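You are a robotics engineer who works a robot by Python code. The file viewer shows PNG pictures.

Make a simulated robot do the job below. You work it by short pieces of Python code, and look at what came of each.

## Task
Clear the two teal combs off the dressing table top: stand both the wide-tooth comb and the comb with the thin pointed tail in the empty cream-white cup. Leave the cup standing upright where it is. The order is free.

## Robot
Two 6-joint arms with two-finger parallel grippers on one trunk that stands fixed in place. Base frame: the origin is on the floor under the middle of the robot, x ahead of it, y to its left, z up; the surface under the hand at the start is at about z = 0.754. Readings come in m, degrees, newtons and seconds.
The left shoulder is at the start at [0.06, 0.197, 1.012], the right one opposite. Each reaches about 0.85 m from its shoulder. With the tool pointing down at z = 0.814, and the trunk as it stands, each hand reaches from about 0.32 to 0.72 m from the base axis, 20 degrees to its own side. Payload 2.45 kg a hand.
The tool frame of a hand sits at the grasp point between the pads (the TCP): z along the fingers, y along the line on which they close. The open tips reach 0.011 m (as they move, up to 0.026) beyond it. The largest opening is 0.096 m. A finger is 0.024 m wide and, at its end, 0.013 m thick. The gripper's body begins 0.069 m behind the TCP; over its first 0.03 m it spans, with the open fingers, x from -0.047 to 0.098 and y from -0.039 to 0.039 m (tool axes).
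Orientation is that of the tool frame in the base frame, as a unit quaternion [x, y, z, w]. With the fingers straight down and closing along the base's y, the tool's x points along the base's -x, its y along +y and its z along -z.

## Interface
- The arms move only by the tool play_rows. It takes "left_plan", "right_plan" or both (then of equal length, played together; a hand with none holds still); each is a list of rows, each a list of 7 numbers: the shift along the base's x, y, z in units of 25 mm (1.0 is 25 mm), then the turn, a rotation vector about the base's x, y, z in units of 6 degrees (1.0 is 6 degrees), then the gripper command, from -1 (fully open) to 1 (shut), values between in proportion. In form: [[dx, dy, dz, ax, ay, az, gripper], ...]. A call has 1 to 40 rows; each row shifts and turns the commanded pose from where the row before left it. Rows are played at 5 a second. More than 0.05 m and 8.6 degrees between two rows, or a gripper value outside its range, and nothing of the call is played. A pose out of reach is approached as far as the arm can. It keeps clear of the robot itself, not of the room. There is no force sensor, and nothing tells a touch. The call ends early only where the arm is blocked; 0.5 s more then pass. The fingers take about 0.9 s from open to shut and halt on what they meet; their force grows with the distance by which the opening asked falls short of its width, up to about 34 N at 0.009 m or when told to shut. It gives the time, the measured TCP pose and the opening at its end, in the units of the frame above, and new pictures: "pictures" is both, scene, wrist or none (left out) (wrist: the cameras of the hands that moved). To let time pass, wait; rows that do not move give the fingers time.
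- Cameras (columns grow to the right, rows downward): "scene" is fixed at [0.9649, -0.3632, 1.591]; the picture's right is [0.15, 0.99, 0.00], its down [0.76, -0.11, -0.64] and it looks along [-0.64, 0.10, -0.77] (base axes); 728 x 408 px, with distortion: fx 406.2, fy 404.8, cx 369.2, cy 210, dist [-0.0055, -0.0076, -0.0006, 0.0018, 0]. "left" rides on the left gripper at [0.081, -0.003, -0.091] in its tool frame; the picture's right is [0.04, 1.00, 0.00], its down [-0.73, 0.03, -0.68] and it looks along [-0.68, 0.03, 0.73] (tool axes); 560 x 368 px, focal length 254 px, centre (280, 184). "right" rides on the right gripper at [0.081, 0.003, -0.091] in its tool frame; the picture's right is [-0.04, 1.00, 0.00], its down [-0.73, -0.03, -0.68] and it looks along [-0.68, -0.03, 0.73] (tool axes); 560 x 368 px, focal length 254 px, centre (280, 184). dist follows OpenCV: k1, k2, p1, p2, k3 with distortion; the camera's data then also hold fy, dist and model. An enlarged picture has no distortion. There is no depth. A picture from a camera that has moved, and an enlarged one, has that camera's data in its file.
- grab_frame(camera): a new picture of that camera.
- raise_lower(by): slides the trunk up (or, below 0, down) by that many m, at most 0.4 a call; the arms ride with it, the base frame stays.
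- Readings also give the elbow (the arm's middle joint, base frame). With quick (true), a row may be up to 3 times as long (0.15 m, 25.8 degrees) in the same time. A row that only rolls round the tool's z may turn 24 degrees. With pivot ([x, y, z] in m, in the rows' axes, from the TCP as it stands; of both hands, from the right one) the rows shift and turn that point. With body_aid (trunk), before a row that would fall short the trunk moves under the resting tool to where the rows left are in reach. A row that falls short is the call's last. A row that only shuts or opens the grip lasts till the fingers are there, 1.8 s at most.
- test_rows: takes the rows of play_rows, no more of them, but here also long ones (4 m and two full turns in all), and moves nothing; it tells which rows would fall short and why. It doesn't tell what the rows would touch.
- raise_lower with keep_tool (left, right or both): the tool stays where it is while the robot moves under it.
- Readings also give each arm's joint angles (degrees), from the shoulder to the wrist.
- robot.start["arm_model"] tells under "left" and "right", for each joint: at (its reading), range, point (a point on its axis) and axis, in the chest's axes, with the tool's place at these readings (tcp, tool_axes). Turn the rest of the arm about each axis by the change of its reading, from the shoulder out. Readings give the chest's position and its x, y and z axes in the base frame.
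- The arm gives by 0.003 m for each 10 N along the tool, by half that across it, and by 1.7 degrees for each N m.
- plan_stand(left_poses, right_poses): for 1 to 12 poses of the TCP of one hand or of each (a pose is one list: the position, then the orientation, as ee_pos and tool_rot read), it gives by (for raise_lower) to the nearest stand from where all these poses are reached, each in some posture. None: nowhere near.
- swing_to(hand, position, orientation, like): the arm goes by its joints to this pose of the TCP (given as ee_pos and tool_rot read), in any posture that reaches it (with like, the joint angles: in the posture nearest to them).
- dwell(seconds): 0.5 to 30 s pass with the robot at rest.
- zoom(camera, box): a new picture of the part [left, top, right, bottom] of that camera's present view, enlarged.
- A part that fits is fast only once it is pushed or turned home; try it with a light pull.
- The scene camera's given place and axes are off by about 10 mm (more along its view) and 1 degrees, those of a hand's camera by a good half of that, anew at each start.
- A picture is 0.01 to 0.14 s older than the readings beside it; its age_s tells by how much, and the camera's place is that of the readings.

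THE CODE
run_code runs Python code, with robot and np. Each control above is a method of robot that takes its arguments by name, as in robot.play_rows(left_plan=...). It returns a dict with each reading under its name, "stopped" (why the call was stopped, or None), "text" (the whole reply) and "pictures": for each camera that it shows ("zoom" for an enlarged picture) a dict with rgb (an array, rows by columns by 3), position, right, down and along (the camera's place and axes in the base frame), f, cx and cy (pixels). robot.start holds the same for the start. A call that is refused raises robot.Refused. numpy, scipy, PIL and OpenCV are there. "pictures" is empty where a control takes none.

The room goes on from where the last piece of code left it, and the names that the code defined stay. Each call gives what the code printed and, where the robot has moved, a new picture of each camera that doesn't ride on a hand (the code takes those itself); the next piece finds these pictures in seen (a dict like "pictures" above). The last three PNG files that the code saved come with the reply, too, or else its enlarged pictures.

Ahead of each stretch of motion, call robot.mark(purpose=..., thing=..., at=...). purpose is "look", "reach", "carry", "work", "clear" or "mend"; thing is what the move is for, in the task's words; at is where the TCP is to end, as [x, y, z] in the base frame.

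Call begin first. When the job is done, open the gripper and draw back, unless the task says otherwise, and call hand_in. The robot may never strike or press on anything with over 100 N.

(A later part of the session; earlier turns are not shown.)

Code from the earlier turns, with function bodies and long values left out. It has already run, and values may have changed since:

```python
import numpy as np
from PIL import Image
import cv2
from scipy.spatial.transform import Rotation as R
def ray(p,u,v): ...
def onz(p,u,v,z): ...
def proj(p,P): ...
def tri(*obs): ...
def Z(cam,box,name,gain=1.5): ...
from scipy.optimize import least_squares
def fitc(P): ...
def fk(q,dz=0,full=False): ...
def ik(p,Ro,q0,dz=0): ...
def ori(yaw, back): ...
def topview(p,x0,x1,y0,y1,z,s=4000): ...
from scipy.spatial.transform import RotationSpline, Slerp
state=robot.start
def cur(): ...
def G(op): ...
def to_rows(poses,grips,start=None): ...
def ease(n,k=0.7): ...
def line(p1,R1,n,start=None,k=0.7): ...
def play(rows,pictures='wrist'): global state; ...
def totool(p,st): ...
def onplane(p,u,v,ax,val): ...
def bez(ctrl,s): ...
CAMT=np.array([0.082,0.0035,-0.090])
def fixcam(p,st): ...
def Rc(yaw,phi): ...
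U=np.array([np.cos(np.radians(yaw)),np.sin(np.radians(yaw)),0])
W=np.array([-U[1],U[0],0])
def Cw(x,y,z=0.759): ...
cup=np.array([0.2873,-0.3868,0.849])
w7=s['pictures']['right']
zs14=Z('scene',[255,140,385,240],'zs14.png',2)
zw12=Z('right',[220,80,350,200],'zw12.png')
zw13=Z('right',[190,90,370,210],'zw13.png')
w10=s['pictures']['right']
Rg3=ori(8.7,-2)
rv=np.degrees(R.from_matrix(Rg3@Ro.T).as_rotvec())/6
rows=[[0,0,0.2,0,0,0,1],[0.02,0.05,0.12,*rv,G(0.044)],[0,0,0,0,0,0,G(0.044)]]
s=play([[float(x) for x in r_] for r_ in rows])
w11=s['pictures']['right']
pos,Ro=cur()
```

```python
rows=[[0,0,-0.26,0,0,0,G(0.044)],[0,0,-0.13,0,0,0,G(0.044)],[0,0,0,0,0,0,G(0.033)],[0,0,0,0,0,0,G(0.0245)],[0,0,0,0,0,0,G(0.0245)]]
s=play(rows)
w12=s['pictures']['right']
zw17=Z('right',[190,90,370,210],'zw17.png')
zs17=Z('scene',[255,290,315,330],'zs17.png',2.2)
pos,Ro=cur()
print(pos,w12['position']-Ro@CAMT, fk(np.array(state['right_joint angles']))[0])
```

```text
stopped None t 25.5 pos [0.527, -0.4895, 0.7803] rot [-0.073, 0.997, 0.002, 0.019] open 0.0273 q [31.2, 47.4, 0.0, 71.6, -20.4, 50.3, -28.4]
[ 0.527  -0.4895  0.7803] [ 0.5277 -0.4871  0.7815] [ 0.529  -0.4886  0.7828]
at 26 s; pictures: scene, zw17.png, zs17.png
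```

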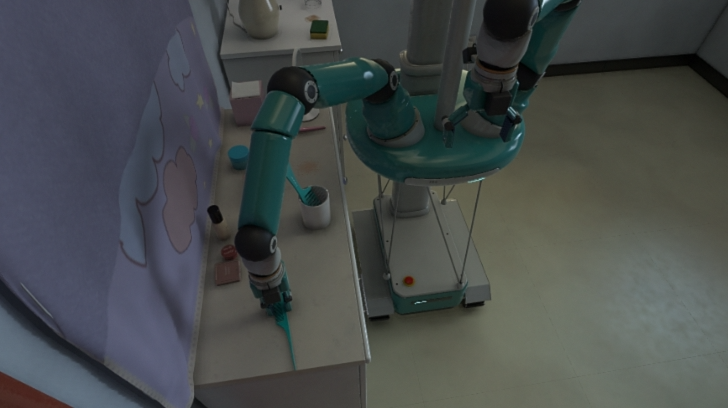

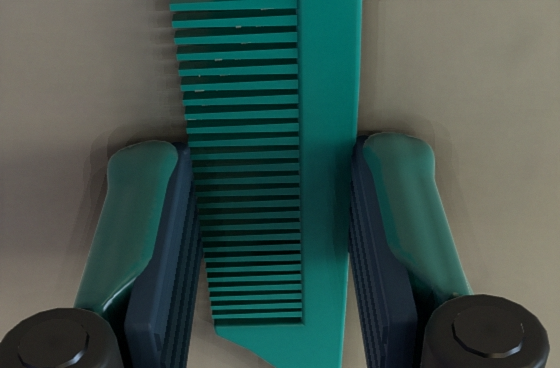

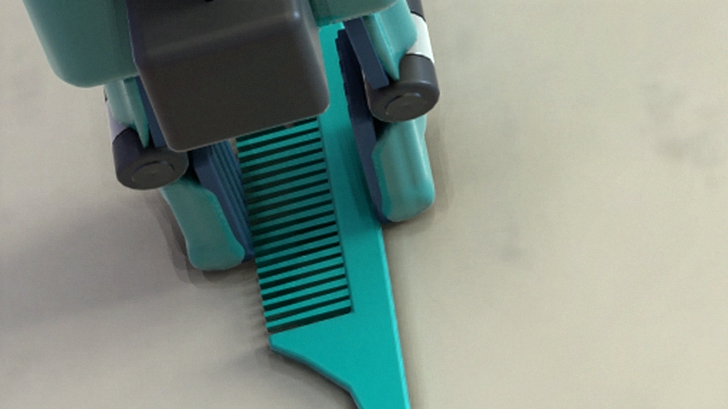

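```python
posg2,Rgm2=cur()
zw18=Z('right',[230,200,360,300],'zw18.png')
G2=G(0.0245)
robot.mark(purpose='carry',thing='comb with the thin pointed tail',at=[0.30,-0.375,0.915])
rows=[[0,0,0.25,0,0,0,G2],[0,0.02,0.55,0,0.1,0,G2],[-0.05,0.06,0.7,0,0.25,0,G2],[-0.08,0.08,0.6,0,0.25,0,G2]]
s=play(rows)
w13=s['pictures']['right']
zw19=Z('right',[230,200,360,300],'zw19.png')
zw20=Z('right',[190,90,370,210],'zw20.png')
zs18=Z('scene',[270,155,360,235],'zs18.png',2.2)
Image.fromarray(np.hstack([np.array(Image.open('zw18.png')),np.array(Image.open('zw19.png'))])).save('cmp.png')
```

```text
stopped None t 26.8 pos [0.5257, -0.4861, 0.8306] rot [-0.074, 0.997, 0.006, -0.014] open 0.0273 q [28.8, 44.3, 0.0, 67.9, -20.4, 61.0, -28.2]
at 27 s; pictures: scene, zw20.png, zs18.png, cmp.png
```

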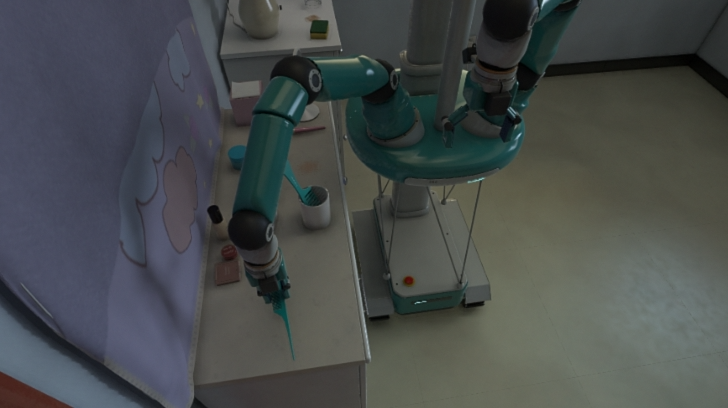

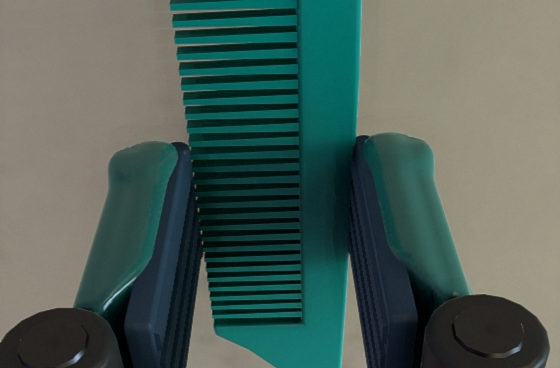

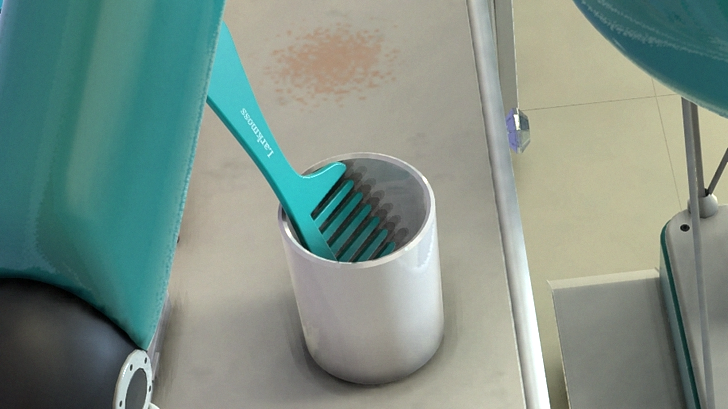

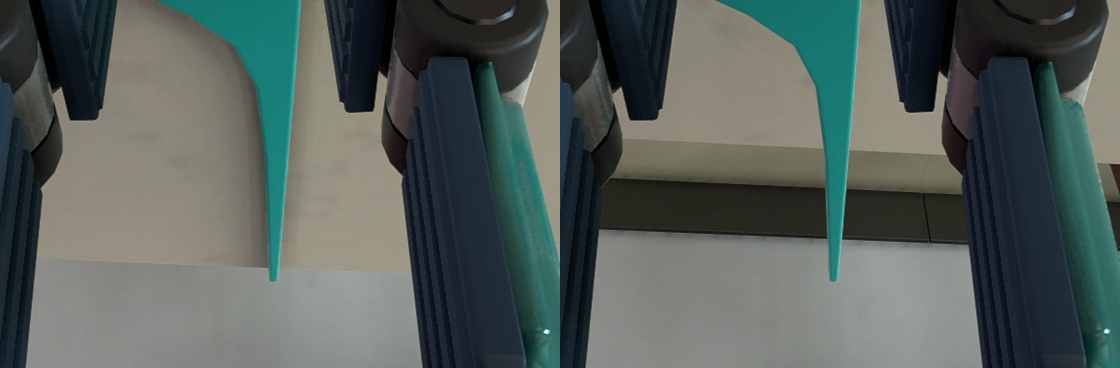

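```python
def sh(p,d=np.array([0.0024,0.011,0])):
    q=dict(p);q['position']=p['position']+d;return q
O=np.array([0.52,-0.35,0.7595])
obs=[(sh(zs14),(0.4098,-0.350),(204,69)),(sh(zs18),(0.4925,-0.3545),(272,155)),(sh(zs18),(0.530,-0.3545),(310,217)),(sh(zs18),(0.525,-0.3205),(343,165)),
     (sh(zs18),(0.4648,-0.3540),(243,110)),(w7,(0.4925,-0.3545),(282,122)),(w7,(0.530,-0.3545),(288,161)),(w7,(0.4648,-0.3540),(277,85))]
def Pw(x,m): return x[:3]+R.from_rotvec(x[3:]).as_matrix()@(np.array([*m,0.7595][:3])-O)
def res(x):
    o=[]
    for p,m,uv in obs:
        P=Pw(x,m);o+=list((proj(p,P)-uv)/p['f']*np.linalg.norm(P-p['position'])*1000)
    return o
x0=np.r_[0.27,-0.41,0.86,R.from_matrix(Rc(45,65)).as_rotvec()]
sol=least_squares(res,x0);print(np.round(sol.fun,1));xw=sol.x
Rw=R.from_rotvec(xw[3:]).as_matrix();print('axis',Rw[:,0],'normal',Rw[:,2],'tilt',np.degrees(np.arccos(-Rw[2,0])),'az',np.degrees(np.arctan2(Rw[1,0],Rw[0,0])),'naz',np.degrees(np.arctan2(Rw[1,2],Rw[0,2])))
for m in ((0.626,-0.362),(0.624,-0.326),(0.60,-0.369),(0.58,-0.32),(0.53,-0.364),(0.526,-0.3205),(0.50,-0.355),(0.46,-0.353),(0.41,-0.35)):
    P=Pw(xw,m);print(m,P,'u %.4f w %.4f r %.4f'%((P-cup)@U,(P-cup)@W,np.hypot(*(P-cup)[:2])))
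tipw=onz(zw18,274,281,0.757);print(tipw)
Tt=Rgm2.T@(tipw-[0,0,0.001]-posg2);print(Tt)
```

```text
[-0.1 -0.5 -0.5  0.3 -0.9 -0.7  0.  -1.   0.  -0.4 -0.1  0.2 -0.1  1.7  0.2  0.8]
axis [ 0.2683  0.3465 -0.8988] normal [0.5484 0.7122 0.4383] tilt 25.994457868282762 az 52.250554735546686 naz 52.40218351193811
(0.626, -0.362) [ 0.3136 -0.3827  0.7571] u 0.0225 w -0.0141 r 0.0266
(0.624, -0.326) [ 0.2845 -0.3614  0.7589] u 0.0145 w 0.0210 r 0.0255
(0.6, -0.369) [ 0.3121 -0.396   0.7805] u 0.0127 w -0.0232 r 0.0265
(0.58, -0.32) [ 0.2679 -0.373   0.7984] u -0.0056 w 0.0231 r 0.0238
(0.53, -0.364) [ 0.2894 -0.4172  0.8434] u -0.0184 w -0.0243 r 0.0305
(0.526, -0.3205) [ 0.2539 -0.392   0.8469] u -0.0287 w 0.0180 r 0.0339
(0.5, -0.355) [ 0.2742 -0.4221  0.8703] u -0.0330 w -0.0180 r 0.0377
(0.46, -0.353) [ 0.2619 -0.4347  0.9063] u -0.0506 w -0.0195 r 0.0543
(0.41, -0.35) [ 0.2461 -0.4502  0.9512] u -0.0727 w -0.0208 r 0.0756
[ 0.6784 -0.4577  0.757 ]
[-0.1533  0.0094  0.0302]
at 27 s; pictures: none, as the robot has not moved
```

```python
tt=totool(fixcam(zw19,state),state)
Tt=onplane(tt,274,281,0,-0.1455);print(Tt)
Tt=np.array([-0.1455,Tt[1],0.029])
U2=np.array([np.cos(np.radians(52)),np.sin(np.radians(52)),0]);W2=np.array([-U2[1],U2[0],0])
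Rp2=ori(43,72)
Tpre=cup+U2*0.013+W2*0.002+[0,0,0.02]
ppre2=Tpre-Rp2@Tt
p0,R0=cur()
sl=Slerp([0,1],R.from_matrix([R0,Rp2]))
n=18
poses=[]
for s_ in ease(n,0.6):
    Ro=sl(min(1,s_)).as_matrix()
    p=bez([p0,p0+[-0.02,0.01,0.12],ppre2+[0.06,-0.01,0.025],ppre2],s_)
    poses.append((p,Ro))
rows=to_rows(poses,[G2]*n)
print(np.linalg.norm(np.array(rows)[:,3:6],axis=1).max()*6,np.linalg.norm(np.array(rows)[:,:3],axis=1).max()*25)
t=robot.test_rows(right_plan=rows);print(t['text'])
q=np.array(state['right_joint angles'])
for p,Ro in poses:
    q,e=ik(p,Ro,q)
    print(p,p+Ro@Tt,np.round(q),fk(q,0,True)[2][5])
```

```text
[-0.1455  0.0081  0.0266]
5.7731823853170186 28.869461460855984
every row is in reach
[ 0.5238 -0.4852  0.8402] [ 0.6641 -0.4539  0.8027] [ 28.  45.   0.  66. -22.  64. -28.] [ 0.5368 -0.484   1.0614]
[ 0.5204 -0.4835  0.8527] [ 0.6585 -0.4504  0.8091] [ 27.  44.   0.  65. -24.  68. -28.] [ 0.5422 -0.4777  1.0732]
[ 0.5148 -0.4809  0.868 ] [ 0.6497 -0.4457  0.8167] [ 25.  44.   0.  65. -26.  72. -27.] [ 0.5473 -0.469   1.0868]
[ 0.5066 -0.4771  0.8853] [ 0.6372 -0.4398  0.8252] [ 24.  43.   0.  64. -28.  76. -27.] [ 0.5513 -0.4578  1.1015]
[ 0.4952 -0.4719  0.9041] [ 0.6204 -0.4327  0.8343] [ 22.  41.   0.  65. -31.  80. -27.] [ 0.5534 -0.444   1.1161]
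[ 0.4806 -0.4653  0.9236] [ 0.5989 -0.4246  0.8435] [ 20.  39.   0.  67. -34.  85. -27.] [ 0.5528 -0.4277  1.1297]
[ 0.463  -0.4575  0.9429] [ 0.5732 -0.4158  0.8523] [ 18.  37.   0.  70. -37.  89. -26.] [ 0.5494 -0.4091  1.1412]
[ 0.4429 -0.4488  0.9613] [ 0.5436 -0.4069  0.8604] [ 15.  35.   0.  75. -40.  92. -26.] [ 0.5429 -0.389   1.1498]
[ 0.4211 -0.4396  0.9778] [ 0.5114 -0.3983  0.8673] [ 13.  32.   0.  79. -43.  96. -25.] [ 0.5337 -0.3681  1.1548]
[ 0.3987 -0.4304  0.992 ] [ 0.4778 -0.3904  0.8728] [ 11.  30.   0.  85. -45.  99. -24.] [ 0.5224 -0.3472  1.156 ]
[ 0.3767 -0.4217  1.0034] [ 0.4443 -0.3838  0.8766] [  9.  28.   0.  90. -48. 102. -23.] [ 0.5097 -0.3272  1.1533]
[ 0.356  -0.4139  1.0117] [ 0.4122 -0.3787  0.8787] [  8.  26.   0.  96. -49. 104. -22.] [ 0.4965 -0.3089  1.1471]
[ 0.3375 -0.4073  1.0171] [ 0.3827 -0.3753  0.8792] [  6.  25.   0. 101. -51. 106. -21.] [ 0.4835 -0.2927  1.1381]
[ 0.3217 -0.4021  1.0198] [ 0.3567 -0.3734  0.8783] [  5.  24.   0. 105. -52. 108. -20.] [ 0.4716 -0.2791  1.1272]
[ 0.3089 -0.3983  1.0205] [ 0.3347 -0.3729  0.8764] [  5.  24.   0. 109. -52. 109. -19.] [ 0.4611 -0.2682  1.1154]
[ 0.2989 -0.3957  1.0197] [ 0.317  -0.3733  0.8739] [  4.  24.   0. 112. -53. 110. -18.] [ 0.4524 -0.2598  1.1038]
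[ 0.2916 -0.394   1.0181] [ 0.3034 -0.3742  0.8713] [  4.  25.   0. 114. -54. 110. -17.] [ 0.4456 -0.2536  1.0933]
[ 0.2865 -0.3931  1.0163] [ 0.2937 -0.3753  0.869 ] [  4.  25.   0. 116. -54. 111. -16.] [ 0.4407 -0.2494  1.0848]
at 27 s; pictures: scene
```

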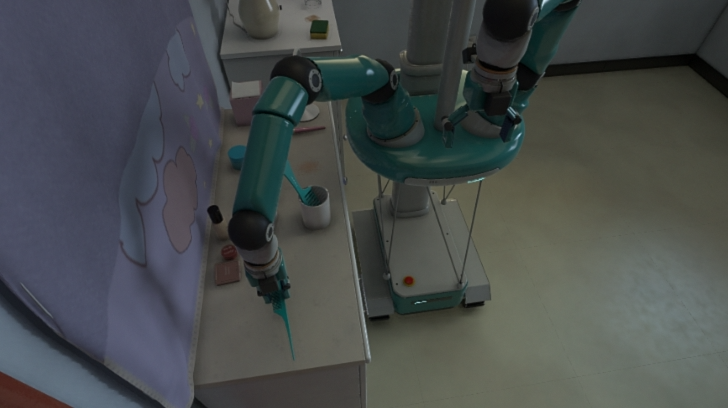

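```python
s=play(rows)
w14=s['pictures']['right']
Image.fromarray(np.clip(w14['rgb']*1.5,0,255).astype(np.uint8)).save('w14.png')
zw21=Z('right',[200,200,380,320],'zw21.png',2)
zs19=Z('scene',[255,110,465,240],'zs19.png',2)
```

```text
stopped None t 30.8 pos [0.2856, -0.3925, 1.016] rot [-0.3, 0.752, -0.214, -0.547] open 0.0273 q [3.5, 24.9, 0.0, 116.5, -54.0, 110.5, -16.2]
at 31 s; pictures: scene, w14.png, zw21.png, zs19.png
```

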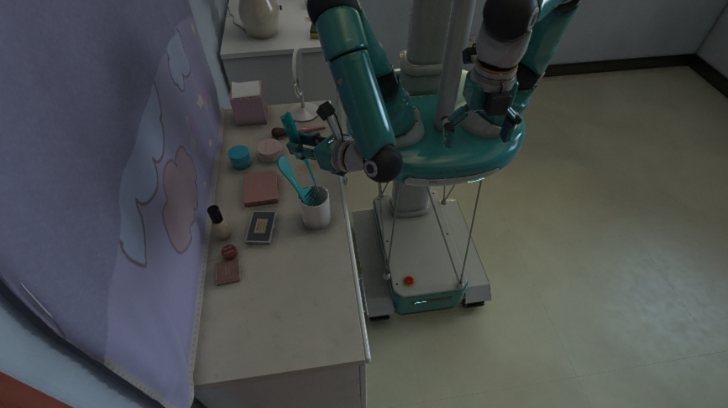

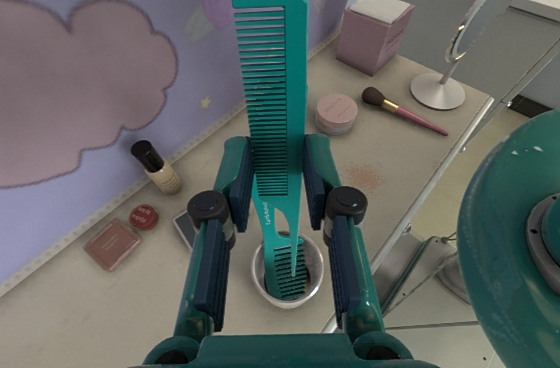

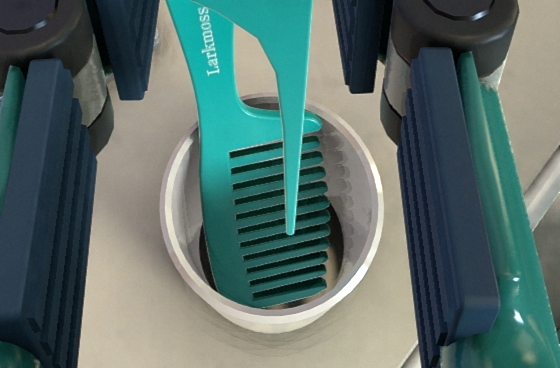

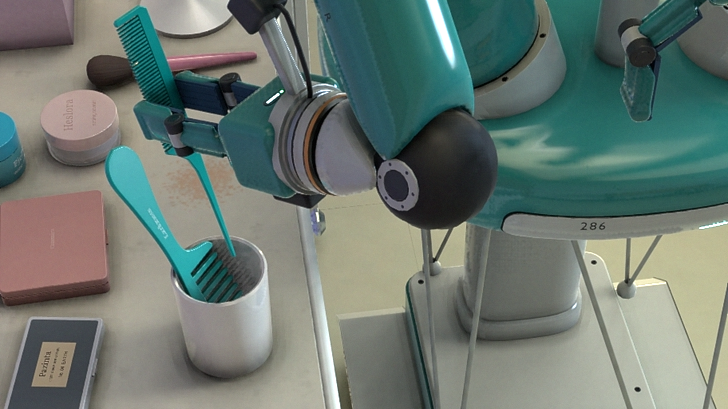

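```python
rim=[(160,205),(168,160),(195,120),(310,101),(345,125),(372,165),(384,210),(372,260),(340,300),(290,322),(250,321),(205,298),(172,255)]
c=fitc(np.array([onz(zw21,*p,0.849) for p in rim]));print('rim',c)
cup2=np.r_[c[0][:2],0.849]
pos,Ro=cur()
camt=totool(zw21,state)
Tt2=onplane(camt,290,235,0,-0.1455);tip=pos+Ro@Tt2
uw=lambda P:(round(float((P-cup2)@U2),4),round(float((P-cup2)@W2),4),round(float(P[2]),4))
print('tip',Tt2,tip,uw(tip))
print('tip tri',tri((zw21,290,235),(sh(zs19),235,255)))
for uv in ((262,308),(290,303),(322,292)):
    print('wide bottom',uw(onz(zw21,*uv,0.759)))
for uv in ((200,250),(343,250),(337,280)):
    print('floor edge',uw(onz(zw21,*uv,0.758)))
for uu in (0.02,0.025,0.03):print(uu,proj(zw21,np.r_[(cup2+U2*uu)[:2],0.759]))
```

```text
rim (array([ 0.2866, -0.3854,  0.0377]), np.float64(0.0008714547273895659))
tip [-0.1455  0.0094  0.0263] [ 0.2933 -0.3712  0.8696] (0.0154, 0.0035, 0.8696)
tip tri (array([ 0.2934, -0.3722,  0.8717]), [0.0012215932674240987, 0.0012215932674240453])
wide bottom (0.0254, -0.0089, 0.759)
wide bottom (0.0255, 0.0031, 0.759)
wide bottom (0.0236, 0.0174, 0.759)
floor edge (-0.0022, -0.0318, 0.758)
floor edge (0.0085, 0.0301, 0.758)
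floor edge (0.0199, 0.0248, 0.758)
0.02 [280.4196 290.6261]
0.025 [282.5966 303.2359]
0.03 [284.8058 316.0316]
at 31 s; pictures: none, as the robot has not moved
```

```python
tgt=cup2+U2*0.028+W2*0.003;tgt[2]=0.7605
d=tgt-tip;print(d)
n=8
poses=[]
for s_ in ease(n,0.8):
    k=min(1,s_/0.8)
    poses.append((pos+np.array([d[0]*k,d[1]*k,d[2]*s_]),Ro))
robot.mark(purpose='carry',thing='comb with the thin pointed tail',at=[float(x) for x in poses[-1][0]])
s=play(to_rows(poses,[G2]*n))
w15=s['pictures']['right']
Image.fromarray(np.clip(w15['rgb']*1.5,0,255).astype(np.uint8)).save('w15.png')
zw22=Z('right',[200,200,380,320],'zw22.png',2)
zs20=Z('scene',[255,140,385,240],'zs20.png',2)
```

```text
[ 0.0082  0.0097 -0.1091]
stopped None t 32.8 pos [0.2934, -0.3838, 0.9075] rot [-0.3, 0.753, -0.213, -0.546] open 0.0273 q [7.5, 40.5, 0.0, 116.3, -54.3, 99.6, -4.5]
at 33 s; pictures: scene, w15.png, zw22.png, zs20.png
```

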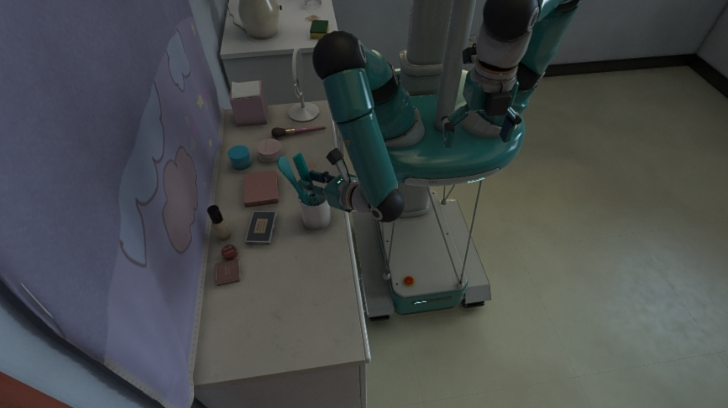

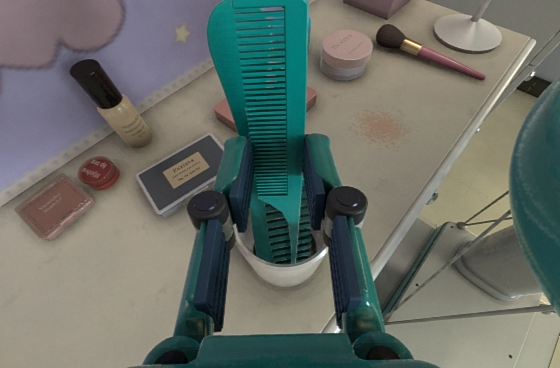

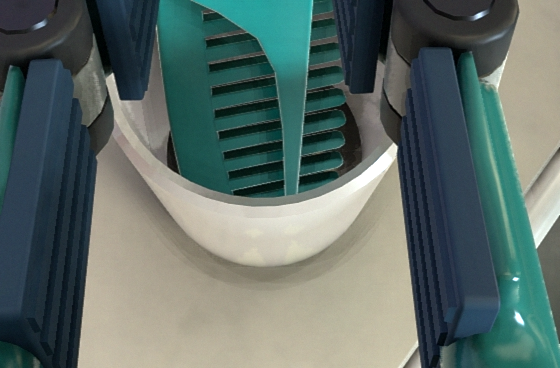

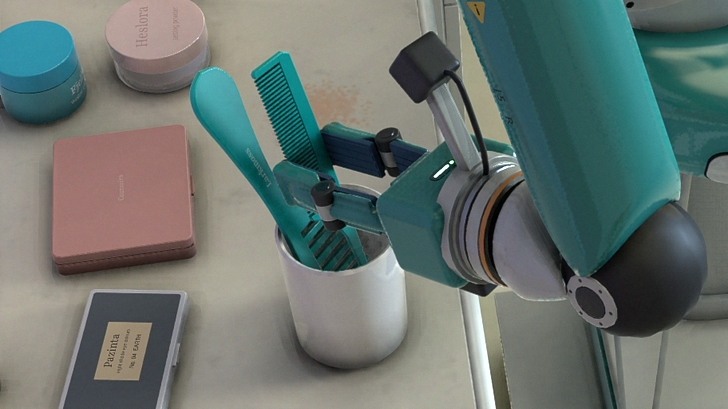

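```python
pos,Ro=cur()
pe=np.array([0.42,-0.36,1.0])
robot.mark(purpose='clear',thing='comb with the thin pointed tail',at=[float(x) for x in pe])
Re=ori(30,48)
sl=Slerp([0,1],R.from_matrix([Ro,Re]))
n=9
poses=[(pos,Ro)]+[(bez([pos,pos-Ro[:,2]*0.06,pe],s_),sl(float(np.clip((s_-0.15)/0.85,0,1))).as_matrix()) for s_ in ease(n,0.7)]
grips=[G(0.05)]+[G(min(0.096,0.05+0.046*max(0,i-1)/4)) for i in range(n)]
rows=to_rows(poses,grips)
t=robot.test_rows(right_plan=rows);print(t['text'])
q=np.array(state['right_joint angles'])
for p,Ro_ in poses:
    q,e=ik(p,Ro_,q);print(p,fk(q,0,True)[2][5])
if 'every row is in reach' in t['text']:
    s=play(rows)
    w16=s['pictures']['right']
    Image.fromarray(np.clip(w16['rgb']*1.5,0,255).astype(np.uint8)).save('w16.png')
    zs21=Z('scene',[255,140,385,240],'zs21.png',2)
```

```text
every row is in reach
[ 0.2934 -0.3838  0.9075] [ 0.4473 -0.2402  0.977 ]
[ 0.2981 -0.3797  0.9097] [ 0.4519 -0.2362  0.9792]
[ 0.3067 -0.3734  0.9143] [ 0.4606 -0.2299  0.9838]
[ 0.3196 -0.3665  0.922 ] [ 0.4744 -0.2308  1.0041]
[ 0.3363 -0.3606  0.9332] [ 0.491  -0.2348  1.0298]
[ 0.3559 -0.3569  0.9475] [ 0.5092 -0.2421  1.059 ]
[ 0.3766 -0.3558  0.9636] [ 0.5273 -0.2519  1.0886]
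[ 0.3957 -0.3567  0.9793] [ 0.5432 -0.2626  1.1153]
[ 0.4109 -0.3585  0.9921] [ 0.5554 -0.2719  1.136 ]
[ 0.42 -0.36  1.  ] [ 0.5626 -0.2777  1.1483]
stopped None t 35.7 pos [0.4192, -0.3596, 0.9984] rot [-0.235, 0.882, -0.105, -0.394] open 0.0954 q [3.2, 36.9, 0.0, 78.4, -40.5, 109.9, -22.6]
at 36 s; pictures: scene, w16.png, zs21.png
```

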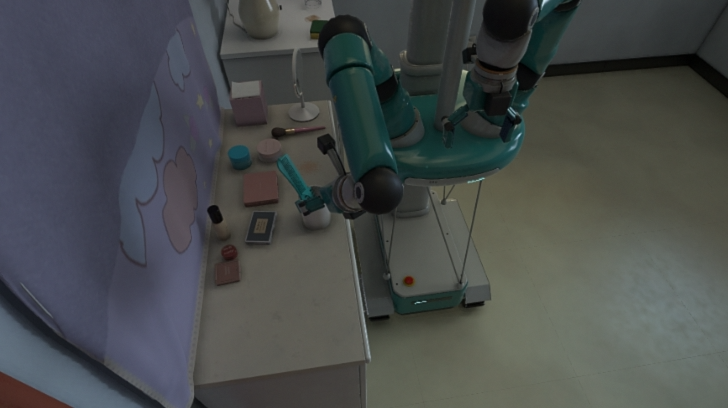

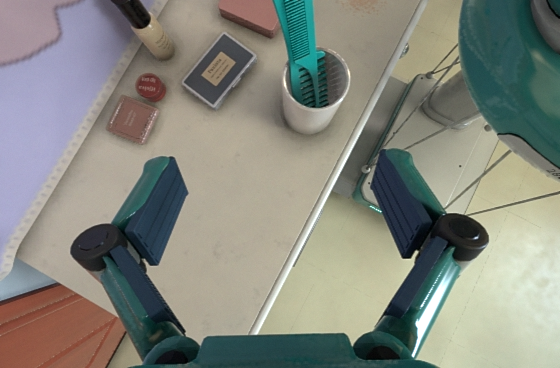

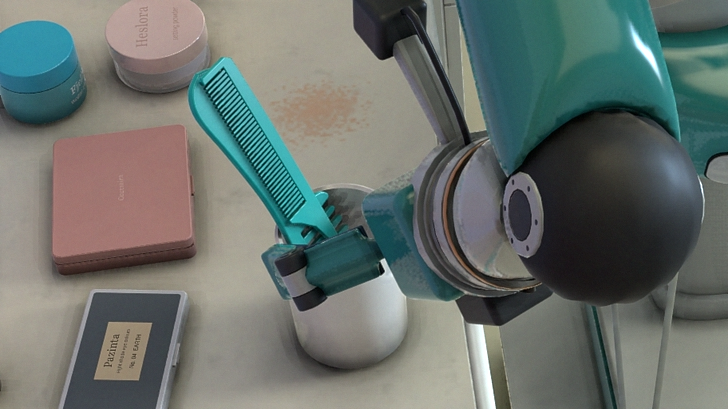

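```python
robot.dwell(seconds=2)
zw23=Z('right',[235,0,395,145],'zw23.png',2)
zs22=Z('scene',[255,140,385,240],'zs22.png',2)
print(tri((sh(zs22),226,57),(sh(zs21),226,57))[1] if False else '')
d=np.abs(cv2.GaussianBlur(zs22['rgb'].astype(np.float32),(0,0),2)-cv2.GaussianBlur(zs21['rgb'].astype(np.float32),(0,0),2)).mean(-1)
print('largest change round the combs',d[40:250,170:350].max())
f=robot.grab_frame(camera='scene')['pictures']['scene']['rgb']
a=robot.start['pictures']['scene']['rgb']
Image.fromarray(np.clip(np.hstack([a[60:390,180:400],f[60:390,180:400]])*1.7,0,255).astype(np.uint8)).resize((1100,825)).save('ba.png')
```

```text
largest change round the combs 6.3918343
at 38 s; pictures: scene, zw23.png, zs22.png, ba.png
```

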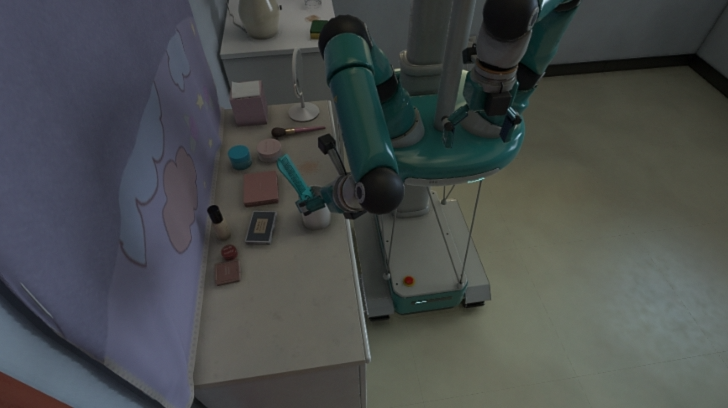

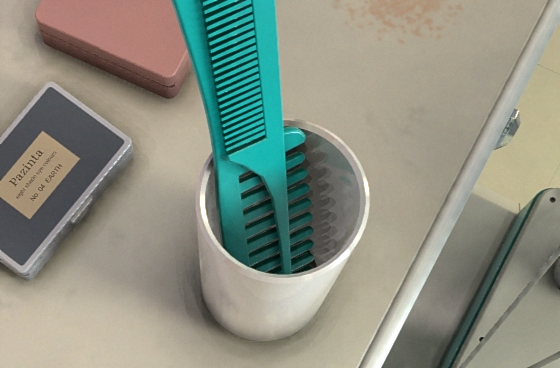

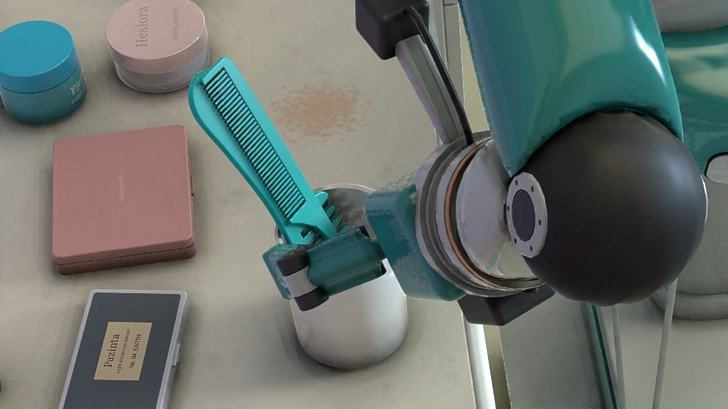

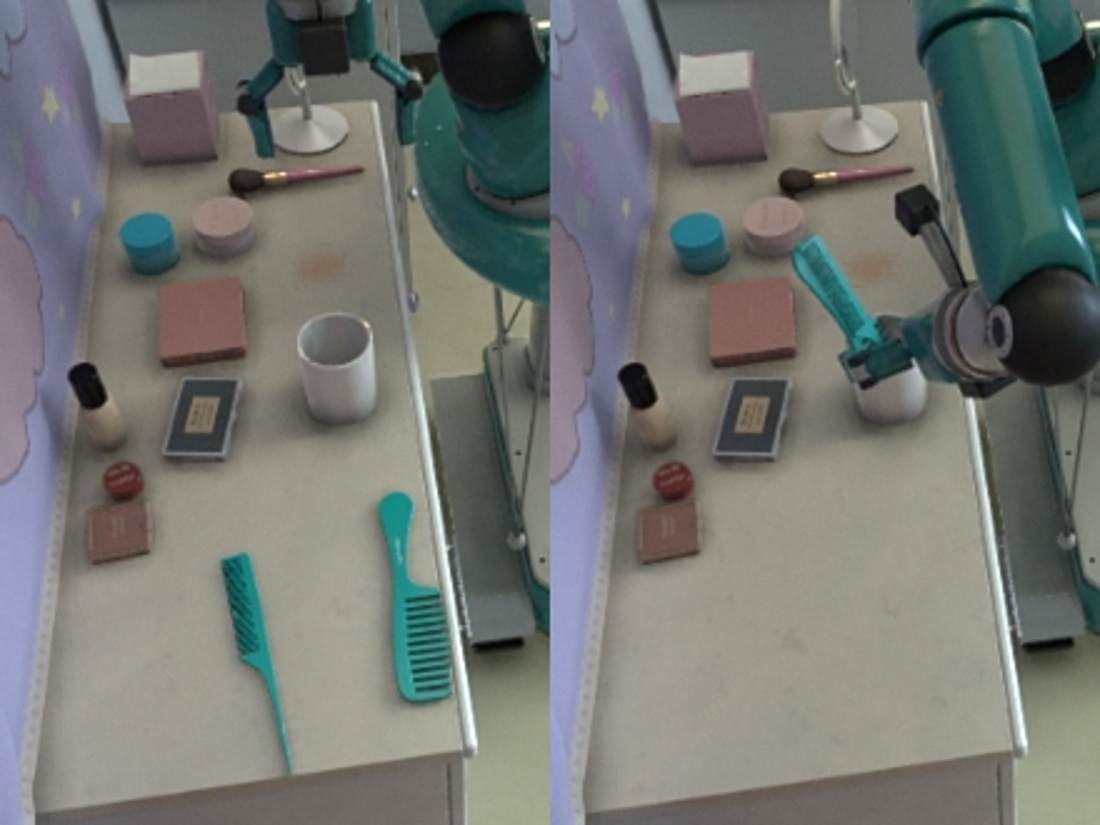

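Request:
hand_in()

```text
Handed in.
```

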